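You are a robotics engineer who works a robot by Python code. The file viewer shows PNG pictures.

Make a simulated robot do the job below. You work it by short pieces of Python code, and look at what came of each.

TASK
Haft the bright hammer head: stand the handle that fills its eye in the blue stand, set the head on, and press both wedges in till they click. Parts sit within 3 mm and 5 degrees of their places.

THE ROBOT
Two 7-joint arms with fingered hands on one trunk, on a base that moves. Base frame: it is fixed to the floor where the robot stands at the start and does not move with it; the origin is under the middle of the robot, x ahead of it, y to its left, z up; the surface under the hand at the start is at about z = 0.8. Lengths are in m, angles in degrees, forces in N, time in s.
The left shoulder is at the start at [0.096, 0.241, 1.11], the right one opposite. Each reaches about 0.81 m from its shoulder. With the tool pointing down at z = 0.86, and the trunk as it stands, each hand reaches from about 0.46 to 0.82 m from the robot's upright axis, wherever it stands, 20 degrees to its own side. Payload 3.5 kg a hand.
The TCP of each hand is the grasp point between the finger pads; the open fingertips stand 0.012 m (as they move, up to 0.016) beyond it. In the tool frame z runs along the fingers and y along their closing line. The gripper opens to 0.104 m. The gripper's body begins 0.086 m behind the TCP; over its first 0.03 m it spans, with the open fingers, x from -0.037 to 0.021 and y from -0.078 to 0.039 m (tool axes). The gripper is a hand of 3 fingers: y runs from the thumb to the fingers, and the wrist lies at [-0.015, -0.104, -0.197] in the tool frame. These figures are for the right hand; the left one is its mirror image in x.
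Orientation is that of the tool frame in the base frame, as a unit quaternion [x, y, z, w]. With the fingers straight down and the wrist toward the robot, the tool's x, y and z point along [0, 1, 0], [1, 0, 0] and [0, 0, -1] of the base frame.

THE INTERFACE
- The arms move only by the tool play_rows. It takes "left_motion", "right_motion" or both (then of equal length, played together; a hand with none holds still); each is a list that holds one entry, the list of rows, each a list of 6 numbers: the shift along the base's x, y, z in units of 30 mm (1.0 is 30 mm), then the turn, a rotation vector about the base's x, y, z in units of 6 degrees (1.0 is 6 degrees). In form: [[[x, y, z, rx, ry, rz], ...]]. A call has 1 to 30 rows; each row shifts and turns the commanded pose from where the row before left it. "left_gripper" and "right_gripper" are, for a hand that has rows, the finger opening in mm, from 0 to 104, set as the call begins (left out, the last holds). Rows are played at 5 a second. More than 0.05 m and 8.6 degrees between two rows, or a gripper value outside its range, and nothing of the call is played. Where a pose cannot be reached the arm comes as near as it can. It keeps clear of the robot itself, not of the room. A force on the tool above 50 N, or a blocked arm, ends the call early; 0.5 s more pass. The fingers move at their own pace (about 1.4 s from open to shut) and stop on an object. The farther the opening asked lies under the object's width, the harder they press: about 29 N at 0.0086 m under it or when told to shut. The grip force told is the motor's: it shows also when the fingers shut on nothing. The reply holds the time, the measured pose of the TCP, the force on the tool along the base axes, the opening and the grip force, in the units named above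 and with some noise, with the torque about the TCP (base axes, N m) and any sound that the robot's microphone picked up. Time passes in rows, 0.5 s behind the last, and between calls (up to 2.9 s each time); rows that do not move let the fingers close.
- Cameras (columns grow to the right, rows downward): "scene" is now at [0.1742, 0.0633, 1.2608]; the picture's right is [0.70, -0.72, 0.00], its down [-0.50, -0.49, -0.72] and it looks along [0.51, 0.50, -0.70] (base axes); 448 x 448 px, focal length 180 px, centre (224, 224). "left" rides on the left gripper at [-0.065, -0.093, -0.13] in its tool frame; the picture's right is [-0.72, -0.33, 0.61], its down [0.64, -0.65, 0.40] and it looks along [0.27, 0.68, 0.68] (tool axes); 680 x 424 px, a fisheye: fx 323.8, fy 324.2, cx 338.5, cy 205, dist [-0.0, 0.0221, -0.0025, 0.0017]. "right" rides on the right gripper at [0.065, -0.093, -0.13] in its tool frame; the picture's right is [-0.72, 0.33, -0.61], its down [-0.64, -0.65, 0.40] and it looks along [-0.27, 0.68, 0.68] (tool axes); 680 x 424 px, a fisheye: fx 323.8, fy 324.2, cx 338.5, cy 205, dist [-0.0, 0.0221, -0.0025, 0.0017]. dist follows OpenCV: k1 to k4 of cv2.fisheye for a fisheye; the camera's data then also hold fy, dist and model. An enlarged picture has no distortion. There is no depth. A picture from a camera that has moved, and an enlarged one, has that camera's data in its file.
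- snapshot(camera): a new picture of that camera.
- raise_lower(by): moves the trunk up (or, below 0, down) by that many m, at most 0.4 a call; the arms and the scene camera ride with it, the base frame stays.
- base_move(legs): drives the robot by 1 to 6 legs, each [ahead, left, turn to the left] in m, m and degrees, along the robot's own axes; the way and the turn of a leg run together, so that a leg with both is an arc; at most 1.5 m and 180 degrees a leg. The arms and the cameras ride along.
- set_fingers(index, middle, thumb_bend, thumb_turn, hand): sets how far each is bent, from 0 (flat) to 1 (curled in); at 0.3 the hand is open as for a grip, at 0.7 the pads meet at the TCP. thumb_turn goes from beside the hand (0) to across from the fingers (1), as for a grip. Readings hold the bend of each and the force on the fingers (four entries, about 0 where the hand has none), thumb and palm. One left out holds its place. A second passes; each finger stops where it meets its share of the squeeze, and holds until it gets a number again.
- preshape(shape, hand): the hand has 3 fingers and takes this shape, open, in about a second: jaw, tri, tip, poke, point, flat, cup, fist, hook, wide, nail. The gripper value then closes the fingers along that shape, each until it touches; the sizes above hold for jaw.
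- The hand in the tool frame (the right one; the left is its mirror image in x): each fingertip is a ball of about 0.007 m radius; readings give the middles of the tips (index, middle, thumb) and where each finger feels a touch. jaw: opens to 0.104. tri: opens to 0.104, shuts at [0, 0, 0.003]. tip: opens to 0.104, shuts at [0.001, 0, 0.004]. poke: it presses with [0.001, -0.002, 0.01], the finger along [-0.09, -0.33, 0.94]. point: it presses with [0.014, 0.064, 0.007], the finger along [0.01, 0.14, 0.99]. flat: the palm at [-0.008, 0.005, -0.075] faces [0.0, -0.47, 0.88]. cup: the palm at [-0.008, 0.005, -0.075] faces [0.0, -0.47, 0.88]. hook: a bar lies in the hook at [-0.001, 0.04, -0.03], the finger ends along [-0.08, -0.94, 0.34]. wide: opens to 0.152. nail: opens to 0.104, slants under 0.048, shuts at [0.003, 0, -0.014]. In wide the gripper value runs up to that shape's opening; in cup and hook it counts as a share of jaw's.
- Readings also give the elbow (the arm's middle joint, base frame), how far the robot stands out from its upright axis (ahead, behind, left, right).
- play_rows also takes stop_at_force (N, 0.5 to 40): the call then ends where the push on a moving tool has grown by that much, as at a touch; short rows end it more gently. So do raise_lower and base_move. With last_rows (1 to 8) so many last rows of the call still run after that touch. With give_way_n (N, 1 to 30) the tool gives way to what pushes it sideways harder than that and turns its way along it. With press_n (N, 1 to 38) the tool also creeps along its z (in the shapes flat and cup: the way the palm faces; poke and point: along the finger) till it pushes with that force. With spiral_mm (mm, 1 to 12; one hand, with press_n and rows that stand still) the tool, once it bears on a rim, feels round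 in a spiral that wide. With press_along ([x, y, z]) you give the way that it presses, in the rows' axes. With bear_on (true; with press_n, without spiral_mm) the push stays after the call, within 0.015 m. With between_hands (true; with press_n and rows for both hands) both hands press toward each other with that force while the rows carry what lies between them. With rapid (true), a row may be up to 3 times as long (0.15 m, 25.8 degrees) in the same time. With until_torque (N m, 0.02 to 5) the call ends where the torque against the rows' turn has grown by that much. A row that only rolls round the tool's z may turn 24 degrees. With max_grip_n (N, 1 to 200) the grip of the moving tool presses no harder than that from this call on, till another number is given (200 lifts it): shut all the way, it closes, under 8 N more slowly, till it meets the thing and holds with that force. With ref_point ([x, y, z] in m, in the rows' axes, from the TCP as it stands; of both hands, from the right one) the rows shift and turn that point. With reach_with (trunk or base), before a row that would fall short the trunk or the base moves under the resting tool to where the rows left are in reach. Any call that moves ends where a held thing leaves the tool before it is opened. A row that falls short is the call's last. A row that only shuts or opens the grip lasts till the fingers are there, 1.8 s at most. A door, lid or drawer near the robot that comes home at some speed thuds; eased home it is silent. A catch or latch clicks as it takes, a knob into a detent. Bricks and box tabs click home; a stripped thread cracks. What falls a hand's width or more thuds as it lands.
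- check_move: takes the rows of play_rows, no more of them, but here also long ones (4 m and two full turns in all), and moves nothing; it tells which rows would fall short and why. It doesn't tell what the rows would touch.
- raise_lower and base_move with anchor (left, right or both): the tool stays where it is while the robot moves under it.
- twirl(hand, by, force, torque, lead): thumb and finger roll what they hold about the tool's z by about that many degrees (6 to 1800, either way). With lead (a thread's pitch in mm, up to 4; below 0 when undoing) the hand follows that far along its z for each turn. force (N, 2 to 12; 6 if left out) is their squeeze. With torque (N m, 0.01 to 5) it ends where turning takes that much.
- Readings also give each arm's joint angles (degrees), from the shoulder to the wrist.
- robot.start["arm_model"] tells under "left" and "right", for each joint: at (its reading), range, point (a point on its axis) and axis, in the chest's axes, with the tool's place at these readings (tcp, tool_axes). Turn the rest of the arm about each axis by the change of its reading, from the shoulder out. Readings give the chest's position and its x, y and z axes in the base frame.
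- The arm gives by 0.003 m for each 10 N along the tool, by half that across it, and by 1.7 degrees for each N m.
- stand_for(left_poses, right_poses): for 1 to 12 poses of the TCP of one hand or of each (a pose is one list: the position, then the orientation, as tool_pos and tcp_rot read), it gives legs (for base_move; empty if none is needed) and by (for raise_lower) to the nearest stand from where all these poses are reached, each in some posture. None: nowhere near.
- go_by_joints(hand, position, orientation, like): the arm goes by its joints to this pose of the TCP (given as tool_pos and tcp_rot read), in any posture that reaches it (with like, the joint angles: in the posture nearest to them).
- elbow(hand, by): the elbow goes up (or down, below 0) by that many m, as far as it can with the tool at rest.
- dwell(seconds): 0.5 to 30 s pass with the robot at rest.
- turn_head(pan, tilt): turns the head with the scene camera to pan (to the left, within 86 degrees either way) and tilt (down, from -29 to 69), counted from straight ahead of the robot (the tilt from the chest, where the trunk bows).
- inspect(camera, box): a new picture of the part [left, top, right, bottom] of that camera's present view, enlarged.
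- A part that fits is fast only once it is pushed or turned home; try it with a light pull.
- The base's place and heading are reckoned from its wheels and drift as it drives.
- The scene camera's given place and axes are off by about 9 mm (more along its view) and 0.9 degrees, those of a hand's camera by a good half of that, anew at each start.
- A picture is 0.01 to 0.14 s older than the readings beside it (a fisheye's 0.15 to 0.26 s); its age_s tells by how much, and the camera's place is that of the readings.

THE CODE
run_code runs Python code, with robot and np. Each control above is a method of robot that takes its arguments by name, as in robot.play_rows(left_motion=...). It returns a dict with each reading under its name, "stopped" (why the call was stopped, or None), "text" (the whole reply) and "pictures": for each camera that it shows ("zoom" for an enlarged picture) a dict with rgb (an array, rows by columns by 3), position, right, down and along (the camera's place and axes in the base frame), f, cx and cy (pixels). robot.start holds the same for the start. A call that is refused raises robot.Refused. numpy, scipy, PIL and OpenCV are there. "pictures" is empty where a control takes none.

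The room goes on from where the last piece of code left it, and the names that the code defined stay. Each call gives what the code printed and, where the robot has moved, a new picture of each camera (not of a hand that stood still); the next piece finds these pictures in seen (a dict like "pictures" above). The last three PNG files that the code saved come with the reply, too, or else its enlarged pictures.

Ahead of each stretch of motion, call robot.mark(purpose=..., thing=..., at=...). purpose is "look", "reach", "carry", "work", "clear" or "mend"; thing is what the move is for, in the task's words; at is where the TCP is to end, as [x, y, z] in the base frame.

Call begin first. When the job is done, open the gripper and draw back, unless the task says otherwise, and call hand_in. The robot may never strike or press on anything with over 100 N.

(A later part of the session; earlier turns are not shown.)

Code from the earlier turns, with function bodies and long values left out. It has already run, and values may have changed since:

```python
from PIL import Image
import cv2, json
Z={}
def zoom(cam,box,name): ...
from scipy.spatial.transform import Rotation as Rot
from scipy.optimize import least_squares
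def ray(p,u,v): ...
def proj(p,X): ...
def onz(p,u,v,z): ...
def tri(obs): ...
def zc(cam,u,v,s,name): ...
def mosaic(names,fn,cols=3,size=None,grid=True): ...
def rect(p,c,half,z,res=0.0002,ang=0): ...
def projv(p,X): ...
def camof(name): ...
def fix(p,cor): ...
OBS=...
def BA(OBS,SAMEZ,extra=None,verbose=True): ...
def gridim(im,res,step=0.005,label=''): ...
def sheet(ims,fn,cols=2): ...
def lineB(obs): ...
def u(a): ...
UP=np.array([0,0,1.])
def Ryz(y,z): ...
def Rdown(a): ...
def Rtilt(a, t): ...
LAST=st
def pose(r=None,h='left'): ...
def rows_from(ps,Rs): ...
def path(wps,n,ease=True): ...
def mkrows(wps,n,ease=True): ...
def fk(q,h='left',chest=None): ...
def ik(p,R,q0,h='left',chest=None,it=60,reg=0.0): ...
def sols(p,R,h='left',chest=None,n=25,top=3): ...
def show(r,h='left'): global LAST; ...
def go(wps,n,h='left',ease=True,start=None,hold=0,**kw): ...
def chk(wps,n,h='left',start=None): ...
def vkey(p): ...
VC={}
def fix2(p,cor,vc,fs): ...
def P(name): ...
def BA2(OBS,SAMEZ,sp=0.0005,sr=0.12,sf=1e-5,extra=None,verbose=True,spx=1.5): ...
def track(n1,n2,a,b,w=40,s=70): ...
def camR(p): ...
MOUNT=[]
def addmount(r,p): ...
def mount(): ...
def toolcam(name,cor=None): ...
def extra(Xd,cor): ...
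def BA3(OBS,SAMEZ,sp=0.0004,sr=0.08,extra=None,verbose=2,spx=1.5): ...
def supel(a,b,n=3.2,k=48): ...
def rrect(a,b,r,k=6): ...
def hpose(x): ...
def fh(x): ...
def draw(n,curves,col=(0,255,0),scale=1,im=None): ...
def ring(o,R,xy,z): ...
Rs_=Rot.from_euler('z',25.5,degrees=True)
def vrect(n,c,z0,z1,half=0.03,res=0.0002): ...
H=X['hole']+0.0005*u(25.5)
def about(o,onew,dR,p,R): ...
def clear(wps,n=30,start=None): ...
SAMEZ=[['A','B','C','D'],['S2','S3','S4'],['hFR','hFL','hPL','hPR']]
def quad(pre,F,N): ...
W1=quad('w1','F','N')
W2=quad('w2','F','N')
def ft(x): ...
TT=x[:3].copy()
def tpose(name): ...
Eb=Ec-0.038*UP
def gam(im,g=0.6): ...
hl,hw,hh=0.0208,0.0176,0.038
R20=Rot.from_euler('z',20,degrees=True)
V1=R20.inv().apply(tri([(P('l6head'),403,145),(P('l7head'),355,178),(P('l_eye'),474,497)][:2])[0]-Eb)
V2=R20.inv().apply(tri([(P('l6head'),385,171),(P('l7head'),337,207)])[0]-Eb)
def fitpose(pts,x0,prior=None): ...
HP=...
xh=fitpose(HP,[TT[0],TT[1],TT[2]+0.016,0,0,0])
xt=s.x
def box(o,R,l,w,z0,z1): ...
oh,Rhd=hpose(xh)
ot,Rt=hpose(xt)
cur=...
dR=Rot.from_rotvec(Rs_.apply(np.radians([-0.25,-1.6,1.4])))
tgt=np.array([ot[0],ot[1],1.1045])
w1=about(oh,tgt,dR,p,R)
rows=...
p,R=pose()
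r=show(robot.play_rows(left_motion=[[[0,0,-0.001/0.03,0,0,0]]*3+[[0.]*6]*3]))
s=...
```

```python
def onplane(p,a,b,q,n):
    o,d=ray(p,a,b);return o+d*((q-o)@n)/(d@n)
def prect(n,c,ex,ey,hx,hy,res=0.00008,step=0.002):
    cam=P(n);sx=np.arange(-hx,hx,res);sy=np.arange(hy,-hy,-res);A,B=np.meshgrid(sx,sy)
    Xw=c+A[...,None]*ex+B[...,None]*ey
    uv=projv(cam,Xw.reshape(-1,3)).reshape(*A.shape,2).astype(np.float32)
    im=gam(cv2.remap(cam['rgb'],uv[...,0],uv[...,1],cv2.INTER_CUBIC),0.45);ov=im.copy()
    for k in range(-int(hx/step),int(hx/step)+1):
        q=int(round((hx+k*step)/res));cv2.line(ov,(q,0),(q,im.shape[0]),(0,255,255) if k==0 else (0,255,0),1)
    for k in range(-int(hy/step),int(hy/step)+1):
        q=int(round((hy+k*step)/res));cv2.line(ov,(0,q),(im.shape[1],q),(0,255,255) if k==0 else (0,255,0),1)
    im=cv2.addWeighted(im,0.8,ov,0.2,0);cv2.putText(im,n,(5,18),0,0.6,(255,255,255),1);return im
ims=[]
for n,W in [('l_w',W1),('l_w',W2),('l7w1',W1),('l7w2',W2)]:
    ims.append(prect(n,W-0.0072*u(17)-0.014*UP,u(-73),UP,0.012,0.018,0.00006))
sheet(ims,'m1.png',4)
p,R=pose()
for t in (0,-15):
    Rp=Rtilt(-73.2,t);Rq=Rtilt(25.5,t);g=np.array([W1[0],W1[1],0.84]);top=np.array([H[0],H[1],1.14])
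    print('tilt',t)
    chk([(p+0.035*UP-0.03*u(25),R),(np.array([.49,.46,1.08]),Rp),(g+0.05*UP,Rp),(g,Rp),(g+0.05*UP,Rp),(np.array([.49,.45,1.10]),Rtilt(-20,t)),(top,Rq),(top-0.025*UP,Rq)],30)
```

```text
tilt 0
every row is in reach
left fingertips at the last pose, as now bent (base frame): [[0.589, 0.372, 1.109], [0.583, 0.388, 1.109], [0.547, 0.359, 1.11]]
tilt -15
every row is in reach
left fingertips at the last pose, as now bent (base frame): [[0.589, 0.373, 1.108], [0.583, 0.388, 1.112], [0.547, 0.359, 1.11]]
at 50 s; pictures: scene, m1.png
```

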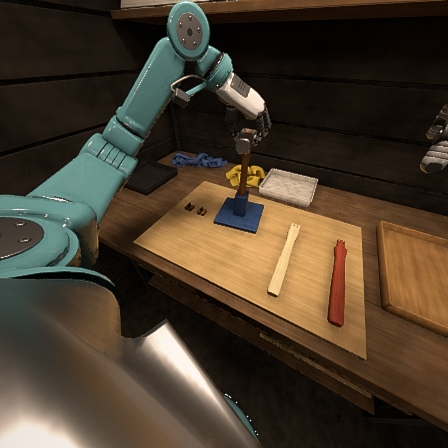

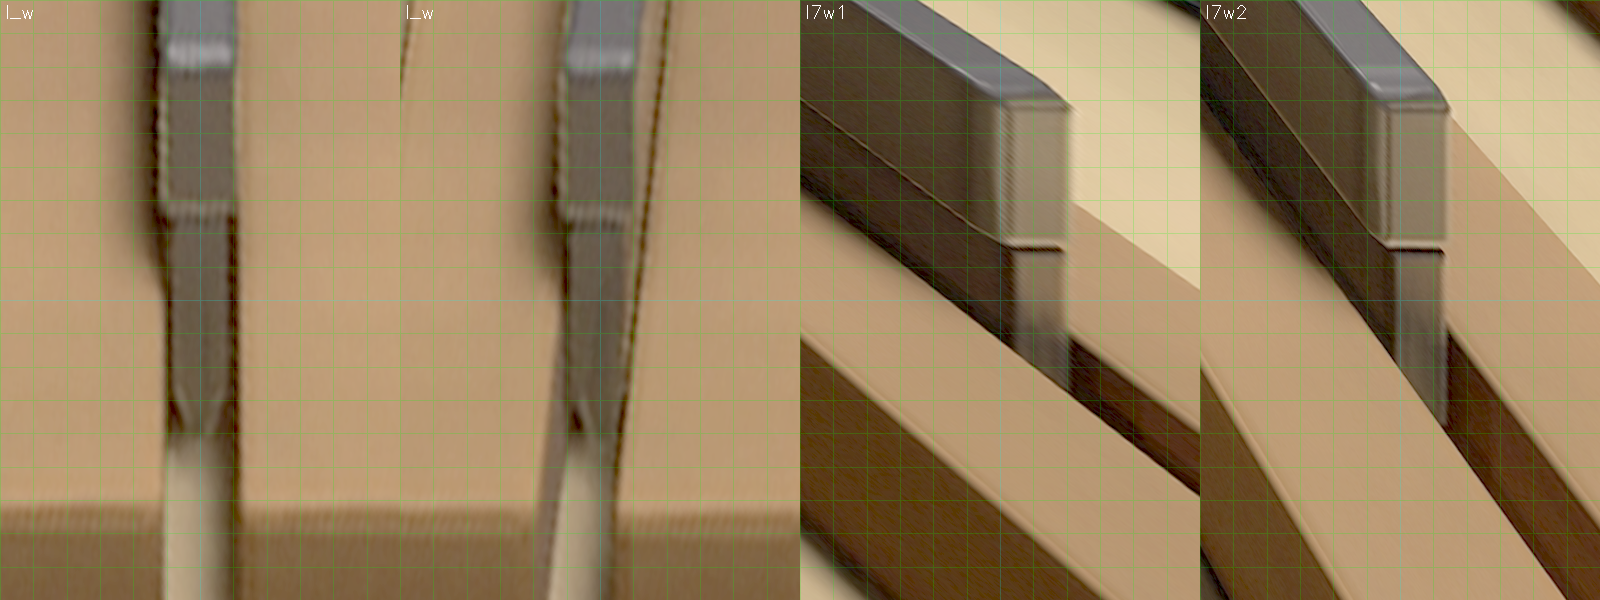

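```python
for k,a in [('w1NR',(186,195)),('w1NL',(207,222)),('w1FL',(106,421)),('w1FR',(82,390))]: OBS[k].append(('l7w1',*a))
for k,a in [('w2NR',(155,204)),('w2NL',(188,240)),('w2FL',(61,414)),('w2FR',(31,375))]: OBS[k].append(('l7w2',*a))
OBS['hFR'].append(('l7eye',195,63));OBS['hFL'].append(('l7eye',375,503))
X=BA3(OBS,SAMEZ,extra=extra,sp=0.0006,sr=0.1)
Ec=quad('h','P','F');W1=quad('w1','F','N');W2=quad('w2','F','N')
```

```text
scene [-7.7  8.   6.1] [ 0.23  0.3  -0.77]
left [1.  3.3 6.1] [-0.25 -0.04  0.5 ]
right [-4.8 -7.5 -6.5] [0.45 0.19 0.19]
  view sA [-0.1  0.1  0. ] [ 0.01 -0.01 -0.03]
  view lA [-0.1  0.  -0.3] [0.02 0.04 0.03]
  view rB [-0.2 -0.1 -0.1] [ 0.03 -0.    0.01]
  view l1B [-0.7  0.   1.5] [-0.27  0.38 -0.18]
  view l6B [ 0.1 -0.   0.1] [-0.02  0.02  0.02]
  view l3C [-0.1  0.2  0.2] [-0.02 -0.02  0.  ]
  view l5C [-0.1 -0.4  0.5] [ 0.09 -0.07  0.05]
  view s5butt [-0.  0.  0.] [0.   0.02 0.  ]
  view r5butt [ 0.  -0.1  0. ] [0.01 0.02 0.01]
  view l4S3 [ 1.1  0.2 -0.3] [-0.05  0.05 -0.06]
  view l7eye [-0.5  0.  -0.1] [-0.03 -0.02 -0.01]
A [0.2353 0.5216 0.8143] [0.3 0.1]
B [0.6354 0.6426 0.8144] [0.1 0.1 0.4 0.1 0.1]
C [0.8195 0.0319 0.8144] [0.2 0.1 0.1 0.1 0.  0.2]
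D [ 0.4197 -0.0888  0.8144] [0.1 0.7 0. ]
S2 [0.6031 0.4675 0.8291] [0.4 0.8 0.4 0.1 0.1 0.1 0.1]
S3 [0.6668 0.3344 0.8291] [0.5 0.2 1.1 0.2 0.  0.1]
S4 [0.5329 0.2702 0.8292] [0.1 0.5 0.9 0. ]
hole [0.5675 0.3689 0.9104] [0.  0.5 0.1 0.1 0.1 0.1]
eye [0.5445 0.5429 0.8533] [0.1 0.4 0.1]
b1 [0.7715 0.1205 0.8326] [0.1 0.1 0.2]
b2 [0.7575 0.1166 0.8328] [0.1 0.1 0.1]
c1 [0.6346 0.1965 0.8354] [0.  0.2 0.  0.2]
c2 [0.6388 0.1828 0.8352] [0.1 0.2 0.1 0.1 0.1]
hFR [0.532  0.5198 0.8524] [0.1 0.3 0.3 0.3]
hFL [0.5202 0.5523 0.8523] [0.2 0.4 0.5 0. ]
hPL [0.559  0.5666 0.8521] [0.1 0.1 0.4]
hPR [0.5713 0.5336 0.8521] [0.  0.2 0.3]
w1NR [0.4719 0.4725 0.8396] [0.1 0.3 0.2 0.1]
w1NL [0.4708 0.4763 0.8396] [0.2 0.2 0.1 0.1]
w1FL [0.4846 0.4805 0.8395] [0.  0.3 0.3 0.1]
w1FR [0.4856 0.4766 0.8398] [0.1 0.2 0.1 0.1]
w2NR [0.4561 0.5251 0.84  ] [0.1 0.3 0.4 0.2]
w2NL [0.4549 0.529  0.8399] [0.1 0.1 0.1 0.1]
w2FL [0.4688 0.5332 0.8395] [0.1 0.1 0.1 0. ]
w2FR [0.4698 0.5293 0.8398] [0.1 0.2 0.1 0. ]
extra [ 0.3  0.2 -0.3  0.2  0.  -0.1]
cost 36.17834011888242
h centre [0.5456 0.5431 0.8522] len 0.0415 head 19.8 dz -0.0002 wid 0.0348 110.3 -0.0
w1 centre [0.4782 0.4765 0.8396] len 0.0143 head 16.8 dz -0.0 wid 0.004 104.9 -0.0002
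w2 centre [0.4624 0.5292 0.8398] len 0.0144 head 16.9 dz -0.0003 wid 0.004 105.8 -0.0002
at 50 s; pictures: none, as the robot has not moved
```

```python
p,R=pose()
RW=Rdown(-73.2)
gW1=W1+np.array([0,0,0.0]);
a1=(p+0.045*UP-0.015*u(25),R)
wps=[a1,(np.array([.50,.44,1.13]),Rtilt(-68,-18)),(np.array([.48,.475,1.03]),Rtilt(-72,-7)),(gW1+0.04*UP,RW)]
chk(wps,30)
robot.mark(purpose='clear',thing='hammer head',at=[float(a) for a in a1[0]])
r=show(robot.play_rows(left_motion=[[[0.]*6]*3],left_gripper=66))
assert r['left_finger_gap']>0.058
robot.mark(purpose='reach',thing='first wedge',at=[float(a) for a in gW1])
r=go(wps,22)
r=show(robot.preshape(shape='tip',hand='left'))
print(r['left_bend'])
```

```text
every row is in reach
left fingertips at the last pose, as now bent (base frame): [[0.478, 0.454, 0.874], [0.495, 0.458, 0.874], [0.471, 0.498, 0.875]]
stopped None
time_s 52.8
left_tool_pos [0.5574, 0.3635, 1.0868]
left_tcp_rot [0.947, 0.226, 0.223, -0.05]
left_contact_force [0.7, 0.6, 0.3]
left_ft_torque [0.0, 0.02, -0.01]
left_finger_gap 0.0682
left_grasp_force 0.1
left_finger forces [0.0, 0.0, 0.0, 0.0, 0.0, 0.0]
left_fingertips [[-0.0064, 0.0398, 0.0043], [0.0111, 0.0401, 0.0036], [-0.0003, -0.0405, 0.0028]]
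left_joint angles [80.3, 59.5, -25.5, 98.1, 85.2, -91.2, -42.0]
left_elbow [0.2579, 0.4938, 1.0702]
chest position [0.0775, 0.0001, 1.1138]
rows 22 max step mm 28.5 deg 2.4
stopped None
time_s 57.7
left_tool_pos [0.4785, 0.4771, 0.8754]
left_tcp_rot [0.989, 0.148, -0.001, 0.0]
left_contact_force [-0.1, 0.2, -0.1]
left_ft_torque [-0.03, -0.03, -0.01]
left_finger_gap 0.0681
left_grasp_force 0.0
left_finger forces [0.0, 0.1, 0.0, 0.1, 0.0, 0.0]
left_fingertips [[-0.0064, 0.0398, 0.0043], [0.0111, 0.0401, 0.0036], [-0.0003, -0.0405, 0.0028]]
left_joint angles [57.2, 72.3, -35.2, 73.0, 111.1, -88.9, -77.5]
left_elbow [0.1892, 0.5236, 1.0487]
chest position [0.0766, -0.001, 1.1125]
stopped None
time_s 58.6
left_tool_pos [0.4784, 0.4772, 0.8755]
left_tcp_rot [0.989, 0.148, 0.002, 0.001]
left_contact_force [-0.3, 0.3, -0.6]
left_ft_torque [0.0, 0.01, 0.0]
left_finger_gap 0.0976
left_grasp_force 0.1
left_finger forces [0.0, 0.0, 0.0, 0.0, 0.1, 0.1]
left_fingertips [[-0.0001, 0.0578, 0.0016], [0.0088, -0.0027, -0.0447], [-0.0003, -0.0584, 0.0016]]
left_joint angles [57.1, 72.4, -35.1, 73.2, 111.2, -88.7, -77.6]
left_elbow [0.1892, 0.5236, 1.0487]
chest position [0.0765, -0.0009, 1.1125]
[0.3, 0.92, 0.35, 0.99]
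at 59 s; pictures: scene, left
```

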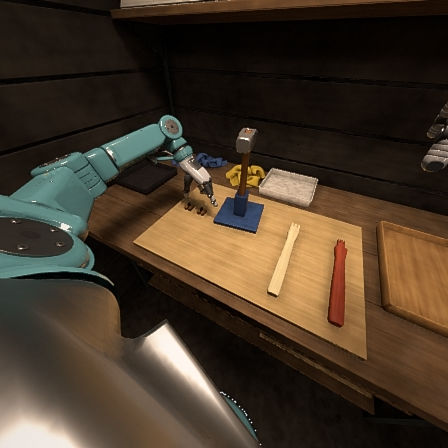

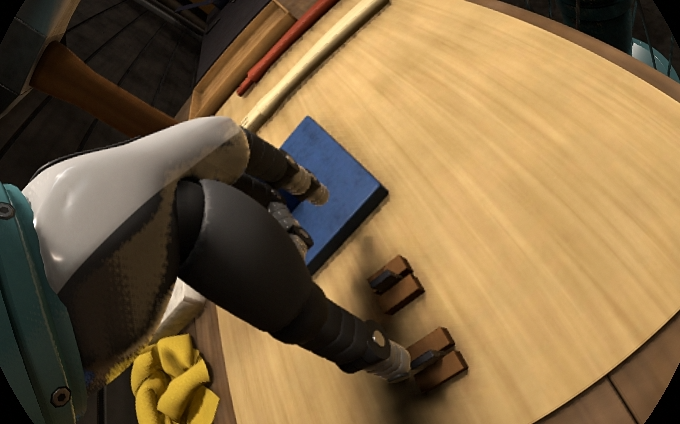

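```python
addmount(LAST,seen['left'])
zc('left',392,282,64,'l10w1');zc('left',432,358,76,'l10w2')
zc('scene',246,140,36,'s10head');zoom('right',[60,0,110,50],'r10a')
def wtop(pre): return np.array([X[pre+k] for k in ('NR','NL','FL','FR')])
sheet([gam(draw('l10w1',[wtop('w1')])),gam(draw('l10w2',[wtop('w2')])),gam(Z['r10a']['rgb']),gam(cv2.resize(Z['s10head']['rgb'],None,fx=1.5,fy=1.5,interpolation=cv2.INTER_CUBIC))],'m1.png')
print(tpose('l10w1')[0],pose()[0])
```

```text
mount [-0.0648 -0.0934 -0.1311] [-0.7182 -0.3259  0.6147  0.6419 -0.6513  0.4047  0.2685  0.6853  0.677 ]
r10a {'position': array([0.3703, 0.1055, 1.3116]), 'right': array([ 0.3267, -0.7197,  0.6126]), 'down': array([-0.653 , -0.6405, -0.4041]), 'along': array([ 0.6832, -0.268 , -0.6792]), 'f': 1522.0, 'cx': 2095.0, 'cy': 1589.4, 'age_s': 0.198, 'rgb': (680, 680, 3)}
[0.4783 0.4769 0.875 ] [0.4784 0.4772 0.8755]
at 61 s; pictures: r10a.png, m1.png
```

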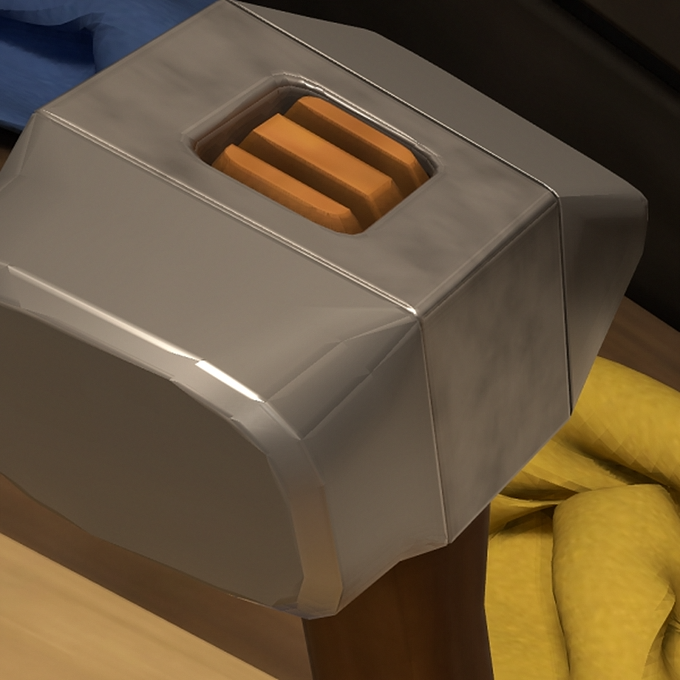

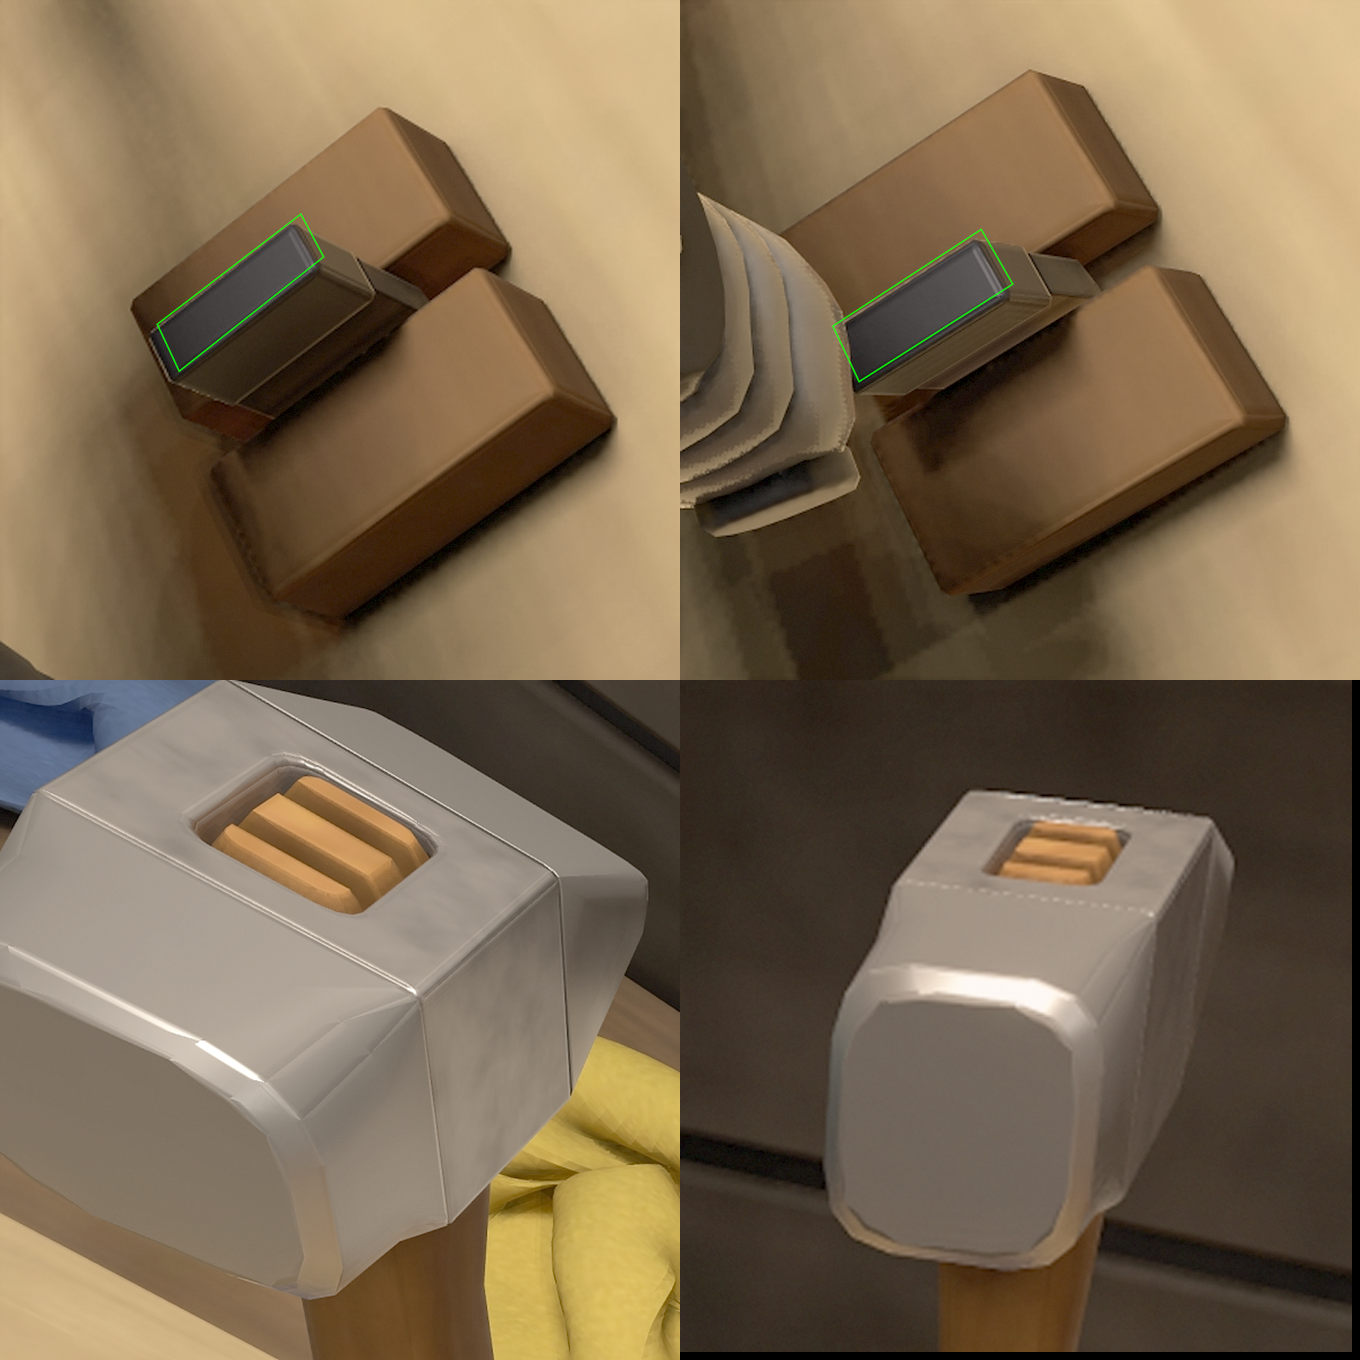

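```python
gW1=W1+0.0003*u(16.8);gW1[2]=0.8395
robot.mark(purpose='reach',thing='first wedge',at=[float(a) for a in gW1])
r=go([(gW1,RW)],8,hold=2,left_gripper=18)
p,R=pose();print([ (p+R.apply(t)) for t in r['left_fingertips']],W1)
zc('left',350,270,110,'l11w');Image.fromarray(gam(draw('l11w',[wtop('w1')]))).save('m1.png')
```

```text
rows 8 max step mm 5.6 deg 0.1
stopped None
time_s 63.0
left_tool_pos [0.4796, 0.4767, 0.8394]
left_tcp_rot [0.99, 0.143, 0.001, 0.002]
left_contact_force [-0.4, 0.1, -0.2]
left_ft_torque [-0.03, 0.04, 0.0]
left_finger_gap 0.0205
left_grasp_force 0.0
left_finger forces [0.1, 0.1, 0.1, 0.0, 0.1, 0.0]
left_fingertips [[-0.0001, 0.0163, 0.0029], [0.0084, -0.0035, -0.0468], [0.0003, -0.0175, 0.0036]]
left_joint angles [53.3, 70.8, -35.6, 71.4, 110.8, -85.6, -81.4]
left_elbow [0.1903, 0.5212, 1.0362]
chest position [0.0765, -0.0009, 1.1125]
[array([0.4841, 0.461 , 0.8366]), array([0.4865, 0.4826, 0.8862]), array([0.4749, 0.4936, 0.8357])] [0.4782 0.4765 0.8396]
at 63 s; pictures: scene, left, m1.png
```

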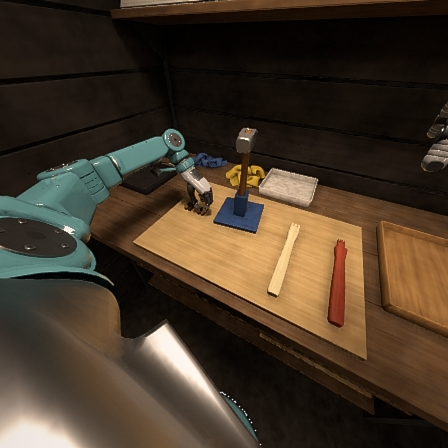

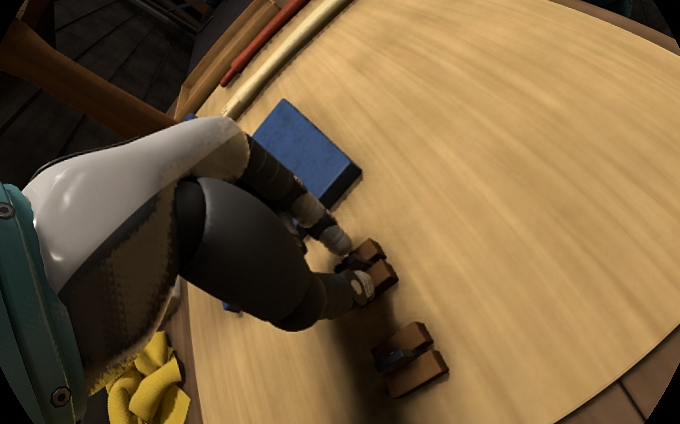

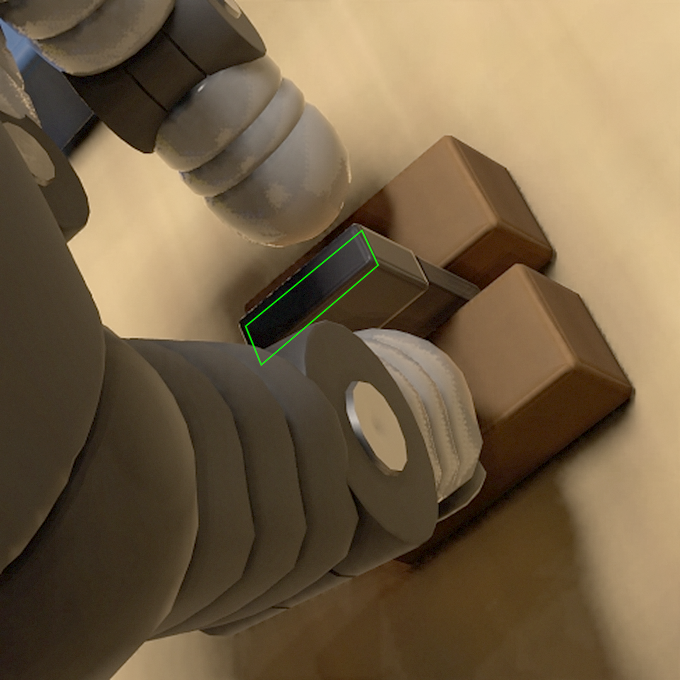

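```python
r=show(robot.play_rows(left_motion=[[[0.]*6]*3],left_gripper=0,max_grip_n=10))
print(r.get('left_touch'),r.get('left_mean force'))
zc('left',350,270,110,'l12w');Image.fromarray(gam(draw('l12w',[wtop('w1')]))).save('m1.png')
```

```text
stopped None
time_s 64.8
left_tool_pos [0.4796, 0.4765, 0.8395]
left_tcp_rot [0.99, 0.143, 0.001, 0.002]
left_contact_force [0.3, 0.2, 0.8]
left_ft_torque [0.03, 0.03, 0.01]
left_finger_gap 0.0
left_grasp_force 10.1
left_finger forces [9.8, 0.0, 0.0, 0.0, 9.5, 0.0]
left_fingertips [[-0.0013, 0.0057, 0.0037], [0.0089, -0.0038, -0.054], [0.0004, -0.0076, 0.0025]]
left_joint angles [53.3, 70.8, -35.6, 71.4, 110.8, -85.6, -81.3]
left_elbow [0.1903, 0.5212, 1.0362]
chest position [0.0764, -0.0009, 1.1125]
[[-0.001, 0.0022, 0.0039], None, [-0.0002, -0.0022, 0.0034]] [-0.06, -0.14, 0.13]
at 65 s; pictures: scene, left, m1.png
```

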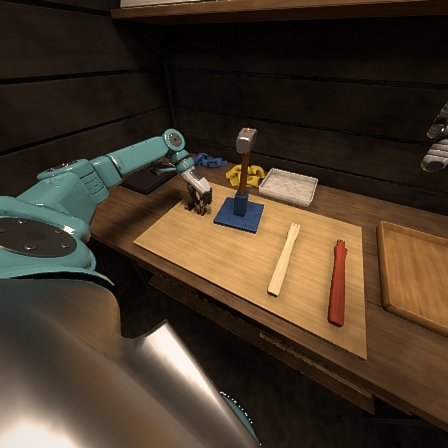

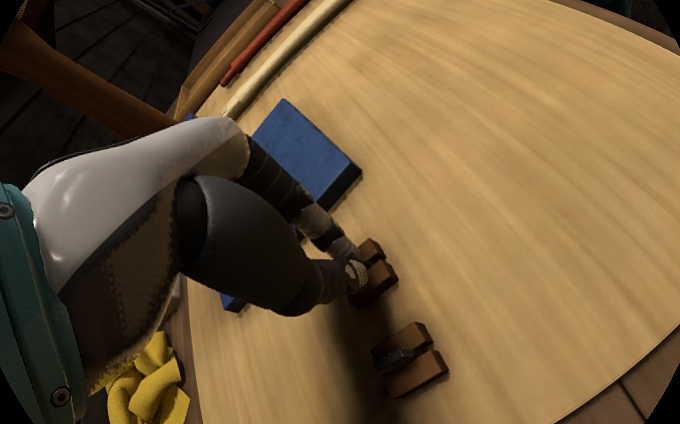

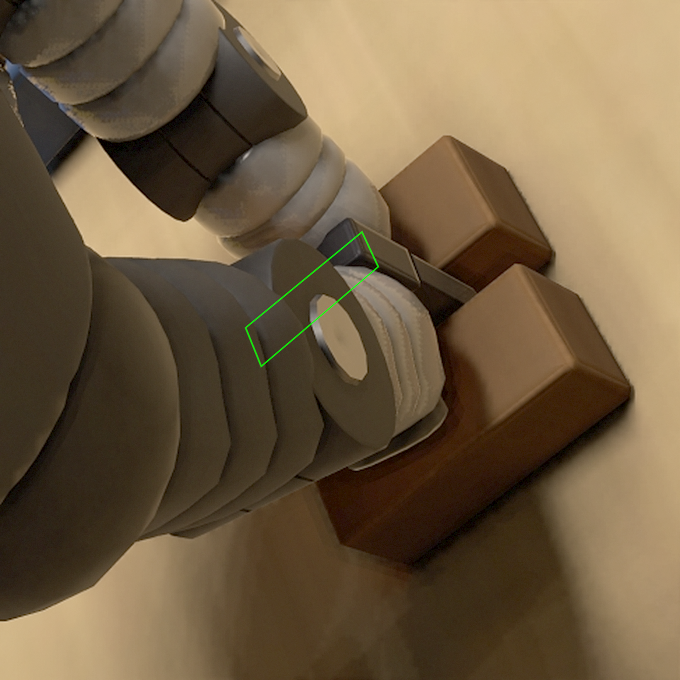

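```python
HP=[('r10a',(37,113),(-hl,hw,hh)),('r10a',(418,314),(-hl,-hw,hh)),('r10a',(558,195),(hl,-hw,hh)),('r10a',(232,1),(hl,hw,hh)),('r10a',(447,544),(-hl,-hw,0)),('r10a',(571,414),(hl,-hw,0))]
HP+=[('s10head',(a/1.5,b/1.5),Xl) for a,b,Xl in [(291,111,(hl,hw,hh)),(533,138,(hl,-hw,hh)),(475,232,(-hl,-hw,hh)),(216,203,(-hl,hw,hh))]]
xh=fitpose(HP,[TT[0],TT[1],TT[2]-0.038,0,0,0],prior=lambda x:[(x[2]-1.0635)/0.0005])
oh,Rhd=hpose(xh);topc=oh+Rhd.apply([0,0,hh]);print('top centre',topc)
slots=[ring(oh,Rhd,rrect(0.00175,0.007,0.0001)+[s*0.0055,0],hh) for s in (1,-1)]
sheet([gam(draw('r10a',box(oh,Rhd,hl,hw,0,hh)+slots)),gam(draw('s10head',box(oh,Rhd,hl,hw,0,hh)+slots,scale=1.5))],'m1.png')
P12=pose()
SF=oh+Rhd.apply([0.0055,0,hh])
tipW=W1-0.025*UP
yaw=25.5+np.degrees(xh[5])
dR=Rot.from_euler('z',(yaw-90)-16.8+180 if False else (yaw+90)-16.8,degrees=True)
hovW=about(tipW,SF+0.010*UP,dR,*P12)
print(hovW[0],hovW[1].as_matrix())
wpsW=[(P12[0]+0.04*UP,P12[1]),(np.array([.485,.465,1.03]),Rdown(-35)),(np.array([.515,.425,1.145]),Rdown(5)),hovW]
chk(wpsW+[(hovW[0]-0.022*UP,hovW[1])],30)
```

```text
res mm [0.3 0.  0.4 0.5 0.5 0.7 0.4 0.2 0.2 0.2]
o [0.5686 0.3693 1.0627] rot [ 0.34 -0.44  0.7 ] in stand axes [ 0.12 -0.54  0.7 ]
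top centre [0.5683 0.369  1.1007]
[0.573  0.3728 1.1356] [[-0.4358  0.9     0.0032]
 [ 0.9     0.4358  0.0031]
 [ 0.0014  0.0042 -1.    ]]
every row is in reach
left fingertips at the last pose, as now bent (base frame): [[0.578, 0.374, 1.111], [0.565, 0.379, 1.169], [0.565, 0.369, 1.112]]
at 65 s; pictures: scene, m1.png
```

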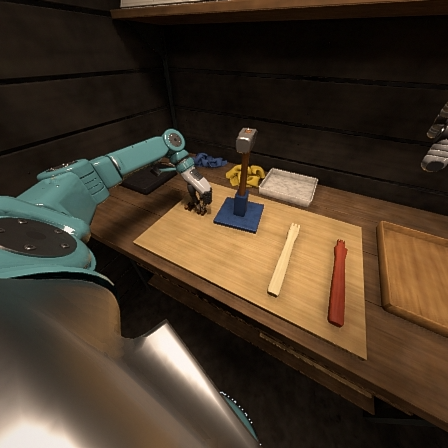

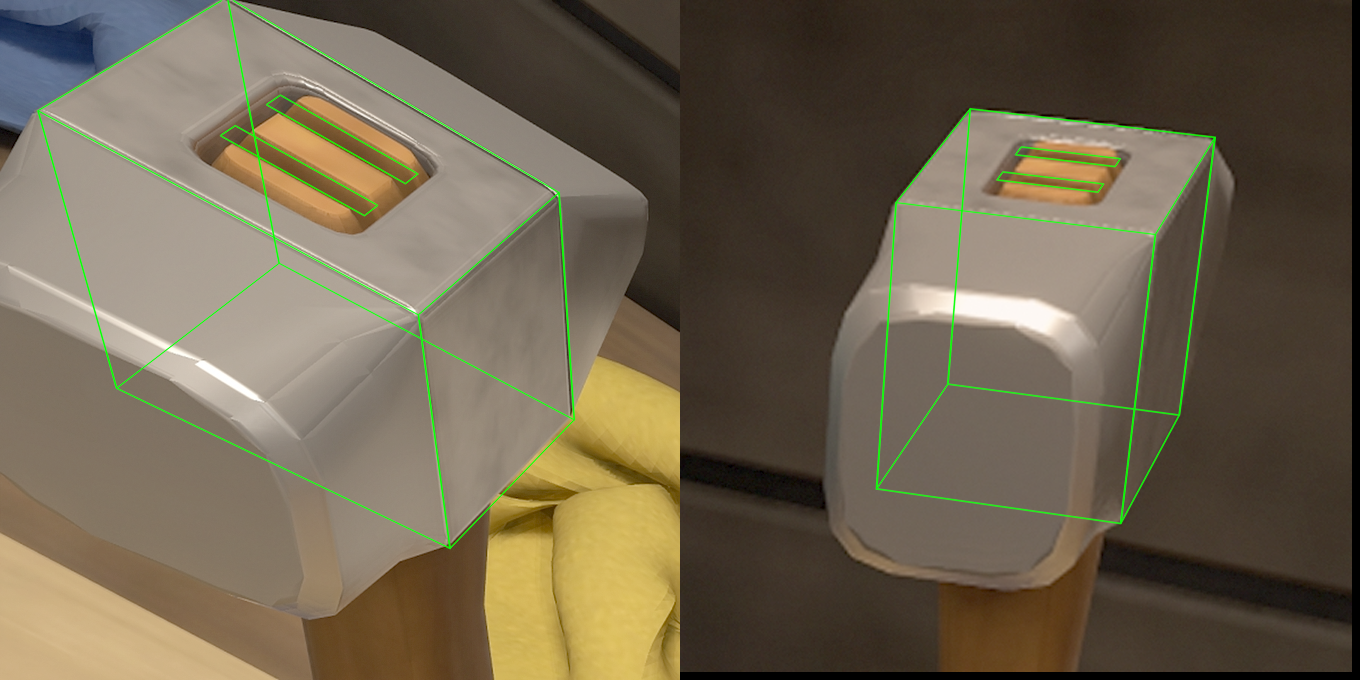

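```python
robot.mark(purpose='carry',thing='first wedge',at=[float(hovW[0][0]),float(hovW[0][1]),float(hovW[0][2]-0.021)])
r=go(wpsW,27,hold=3)
print(r.get('left_touch'),r.get('left_mean force'))
addmount(LAST,seen['left'])
zc('left',360,272,70,'l13w');zc('left',375,280,150,'l13h');zc('scene',248,128,32,'s13w');zoom('right',[72,0,112,40],'r13w')
sheet([gam(Z['l13w']['rgb']),gam(Z['l13h']['rgb']),gam(Z['r13w']['rgb']),gam(cv2.resize(Z['s13w']['rgb'],None,fx=1.5,fy=1.5,interpolation=cv2.INTER_CUBIC))],'m1.png')
```

```text
rows 27 max step mm 19.6 deg 5.0
stopped None
time_s 70.9
left_tool_pos [0.574, 0.3713, 1.137]
left_tcp_rot [0.53, 0.848, 0.0, 0.0]
left_contact_force [0.3, -0.5, -0.4]
left_ft_torque [-0.03, 0.02, 0.03]
left_finger_gap 0.0011
left_grasp_force 10.1
left_finger forces [9.8, 0.0, 0.0, 0.0, 9.8, 0.0]
left_fingertips [[-0.0007, 0.0065, 0.0033], [0.009, -0.0029, -0.0589], [0.0003, -0.0074, 0.0025]]
left_joint angles [113.8, 53.1, -61.5, 90.8, 63.1, -108.0, 51.1]
left_elbow [0.2885, 0.4677, 1.1619]
chest position [0.0764, -0.0009, 1.1128]
[[-0.0012, 0.0032, 0.0035], None, [-0.001, -0.0018, 0.0029]] [0.29, -0.3, -0.24]
mount [ 0.2388 -0.0894  0.1649] [ 0.4384 -0.6548  0.6156  0.5366  0.7402  0.4052 -0.721   0.1527  0.6759]
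r13w {'position': array([0.3703, 0.1055, 1.3117]), 'right': array([ 0.3267, -0.7196,  0.6127]), 'down': array([-0.6529, -0.6406, -0.4041]), 'along': array([ 0.6833, -0.268 , -0.6791]), 'f': 1963.9, 'cx': 2506.6, 'cy': 1967.5, 'age_s': 0.195, 'rgb': (680, 680, 3)}
at 71 s; pictures: scene, left, r13w.png, m1.png
```

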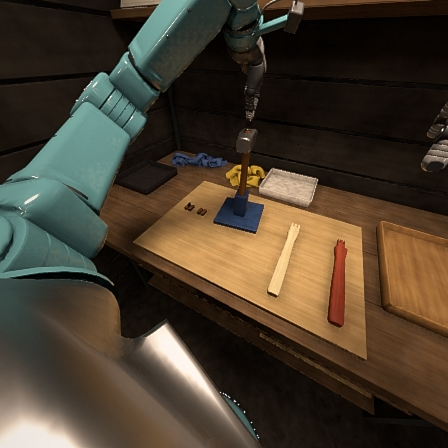

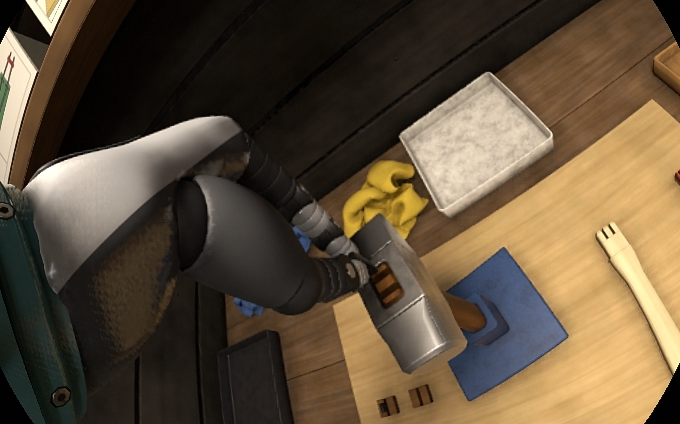

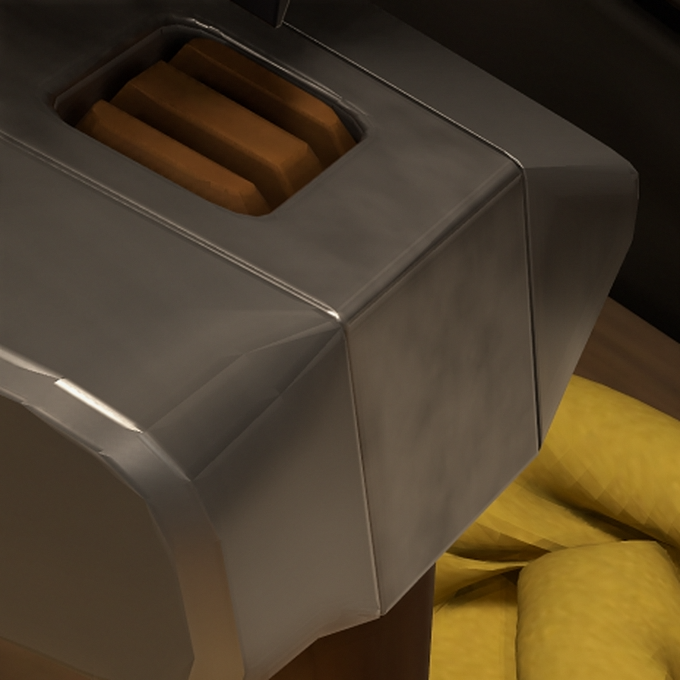

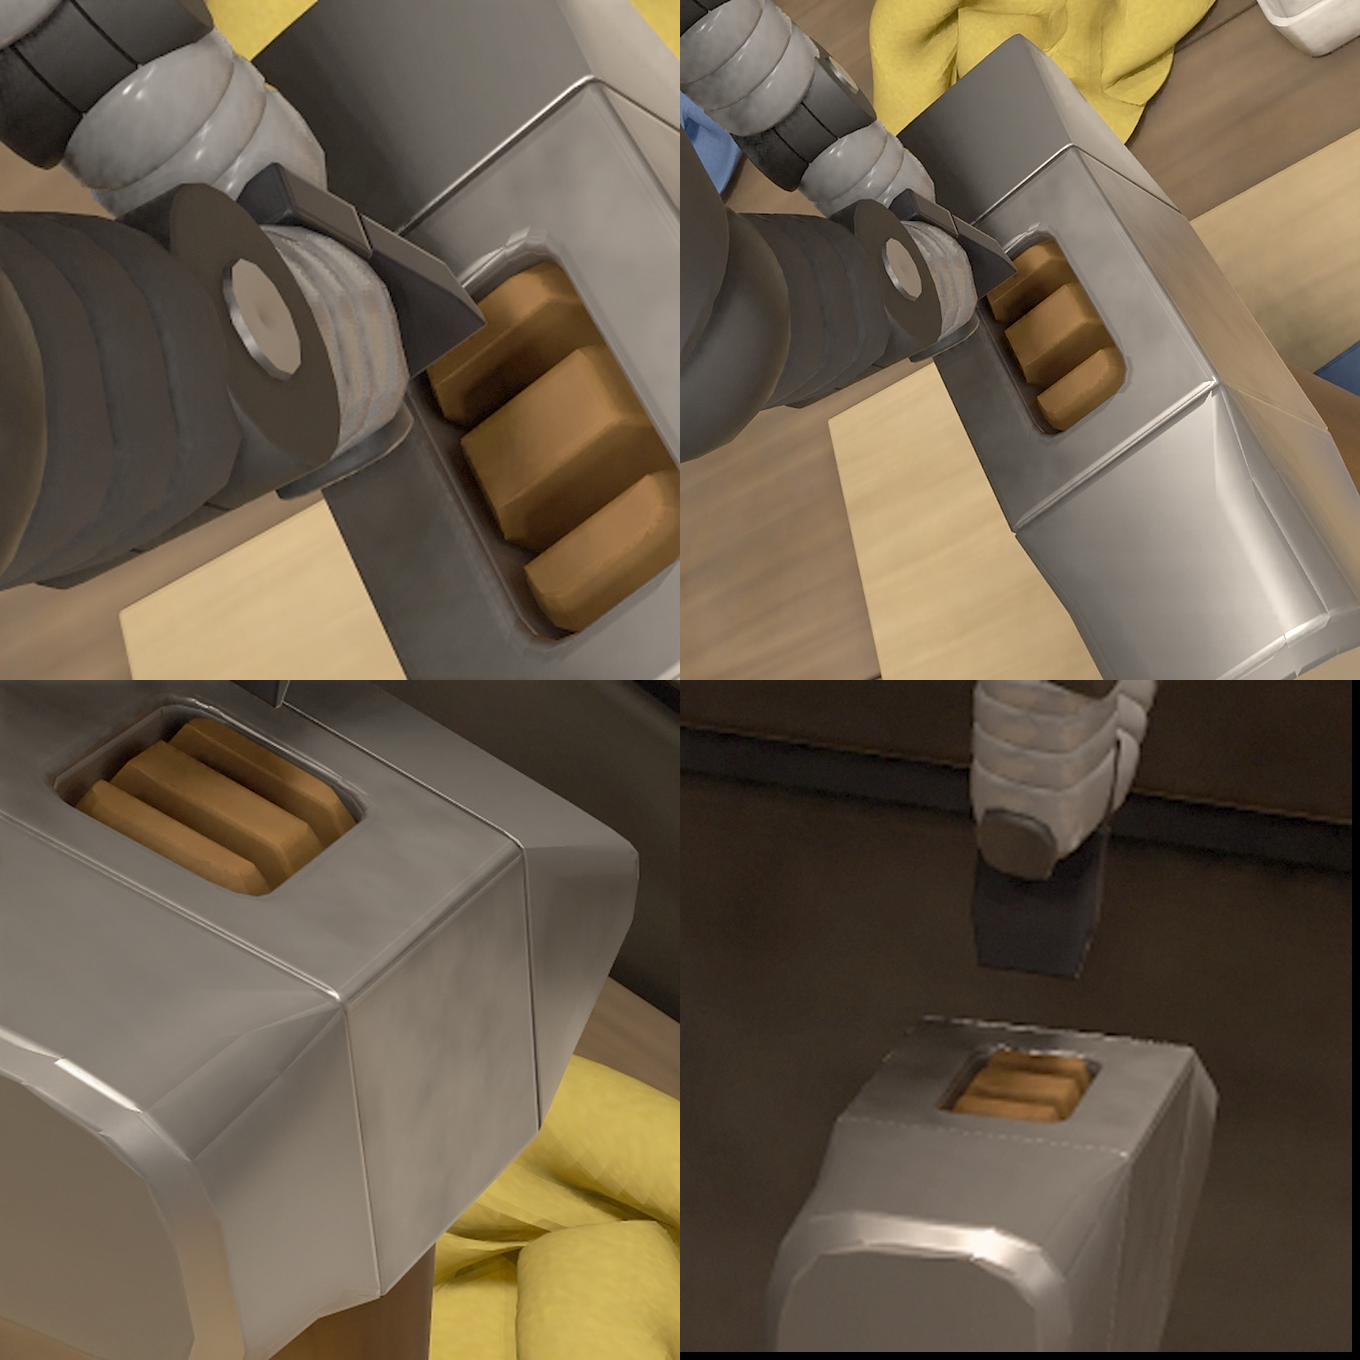

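```python
MOUNT.pop()
zoom('right',[50,0,125,75],'r13b')
def fitviews(pts,x0,prior=None,sv=0.001):
    # head pose with a small shift for each view, so that later measures are relative to the head
    ks=list({vkey(Z[n]):n for n,_,_ in pts}.items());idx={k:i for i,(k,n) in enumerate(ks)}
    for k,n in ks: VC[k]=np.zeros(6)
    cams={n:P(n) for n,_,_ in pts}
    def f(x):
        o,R=hpose(x);r=[]
        for n,pt,Xl in pts:
            c,d=ray(cams[n],*pt);c=c+x[6+3*idx[vkey(Z[n])]:][:3];w=o+R.apply(Xl)-c;r+=list((w-d*(w@d))/0.0003)
        r+=list(x[6:]/sv)
        if prior: r+=prior(x)
        return np.array(r)
    s=least_squares(f,list(x0)+[0]*(3*len(ks)),x_scale=0.003,loss='soft_l1',f_scale=2)
    for i,(k,n) in enumerate(ks):
        d=s.x[6+3*i:9+3*i];VC[k]=np.concatenate([camR(Z[n]).T@d,np.zeros(3)]);print(n,(d*1000).round(1))
    print('res mm',(np.linalg.norm(s.fun[:3*len(pts)].reshape(-1,3),axis=1)*0.3).round(1));print('o',s.x[:3],'stand axes',np.degrees(Rs_.inv().apply(s.x[3:6])).round(2))
    return s.x[:6]
hl,hw,hh=0.0207,0.0174,0.0375
CR={'PL':(hl,hw,hh),'PR':(hl,-hw,hh),'FR':(-hl,-hw,hh),'FL':(-hl,hw,hh),'FRb':(-hl,-hw,0),'PRb':(hl,-hw,0),'FLb':(-hl,hw,0),'PLb':(hl,hw,0)}
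def cp(n,d,s=1): return [(n,(a/s,b/s),CR[k]) for k,(a,b) in d.items()]
HP=cp('l13h',{'PR':(391,146),'FR':(536,385),'FL':(335,533),'FRb':(647,429)})+cp('r13w',{'FR':(342,320),'PR':(523,168),'FRb':(381,617),'PRb':(540,450)})+cp('s13w',{'PR':(516,367),'FR':(450,476),'FL':(157,438),'PL':(240,336)},1.5)
xh=fitviews(HP,xh,prior=lambda x:[(x[2]-1.0635)/0.001,x[3]/0.015,x[4]/0.015])
oh,Rhd=hpose(xh)
def inhead(Xw): return Rhd.inv().apply(Xw-oh)*1000-[0,0,hh*1000]
tr=tri([(P('l13w'),485,321),(P('r13w'),281,27),(P('s13w'),399/1.5,297/1.5)]);print('tip right',inhead(tr[0]),tr[1])
ex,ey,ez=Rhd.as_matrix().T
print('tip left',inhead(onplane(P('s13w'),300/1.5,286/1.5,tr[0],ex)))
for nm,pt in [('cap far',(275,163)),('cap near',(295,210)),('step far',(357,208)),('step near',(372,252))]: print(nm,inhead(onplane(P('l13w'),*pt,tr[0]-0.0013*ey,ey)))
tc=oh+hh*ez
ims=[prect(n,tc,-ey,ex,0.016,0.02,0.00008) for n in ('l13w','r13w','s13w')]
ims+=[prect('s13w',tc+0.0055*ex+0.015*ez,-ey,ez,0.016,0.02),prect('r13b',tc+0.0055*ex+0.015*ez,-ey,ez,0.016,0.02),prect('l13w',tc-0.007*ey+0.015*ez,ex,ez,0.016,0.02)]
sheet(ims,'m1.png',3)
```

```text
r13b {'position': array([0.3703, 0.1055, 1.3117]), 'right': array([ 0.3267, -0.7196,  0.6127]), 'down': array([-0.6529, -0.6406, -0.4041]), 'along': array([ 0.6833, -0.268 , -0.6791]), 'f': 1054.8, 'cx': 1546.9, 'cy': 1152.5, 'age_s': 0.195, 'rgb': (680, 680, 3)}
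l13h [ 0.4 -0.1  0.2]
r13w [-0.6 -0.1 -0. ]
s13w [ 0.2  0.3 -0. ]
res mm [0.1 0.4 0.2 0.4 0.  0.5 0.1 0.3 0.2 0.3 0.4 0.2]
o [0.568  0.3692 1.0633] stand axes [ 0.08 -0.5   0.83]
tip right [ 3.2886 -4.9516 11.5041] [np.float64(0.1), np.float64(0.2), np.float64(0.3)]
tip left [ 3.2886  6.9724 11.3503]
cap far [ 7.5048 -6.2516 35.6556]
cap near [ 3.3619 -6.2516 36.1174]
step far [ 7.0055 -6.2516 26.6152]
step near [ 2.7958 -6.2516 27.8087]
at 71 s; pictures: r13b.png, m1.png
```

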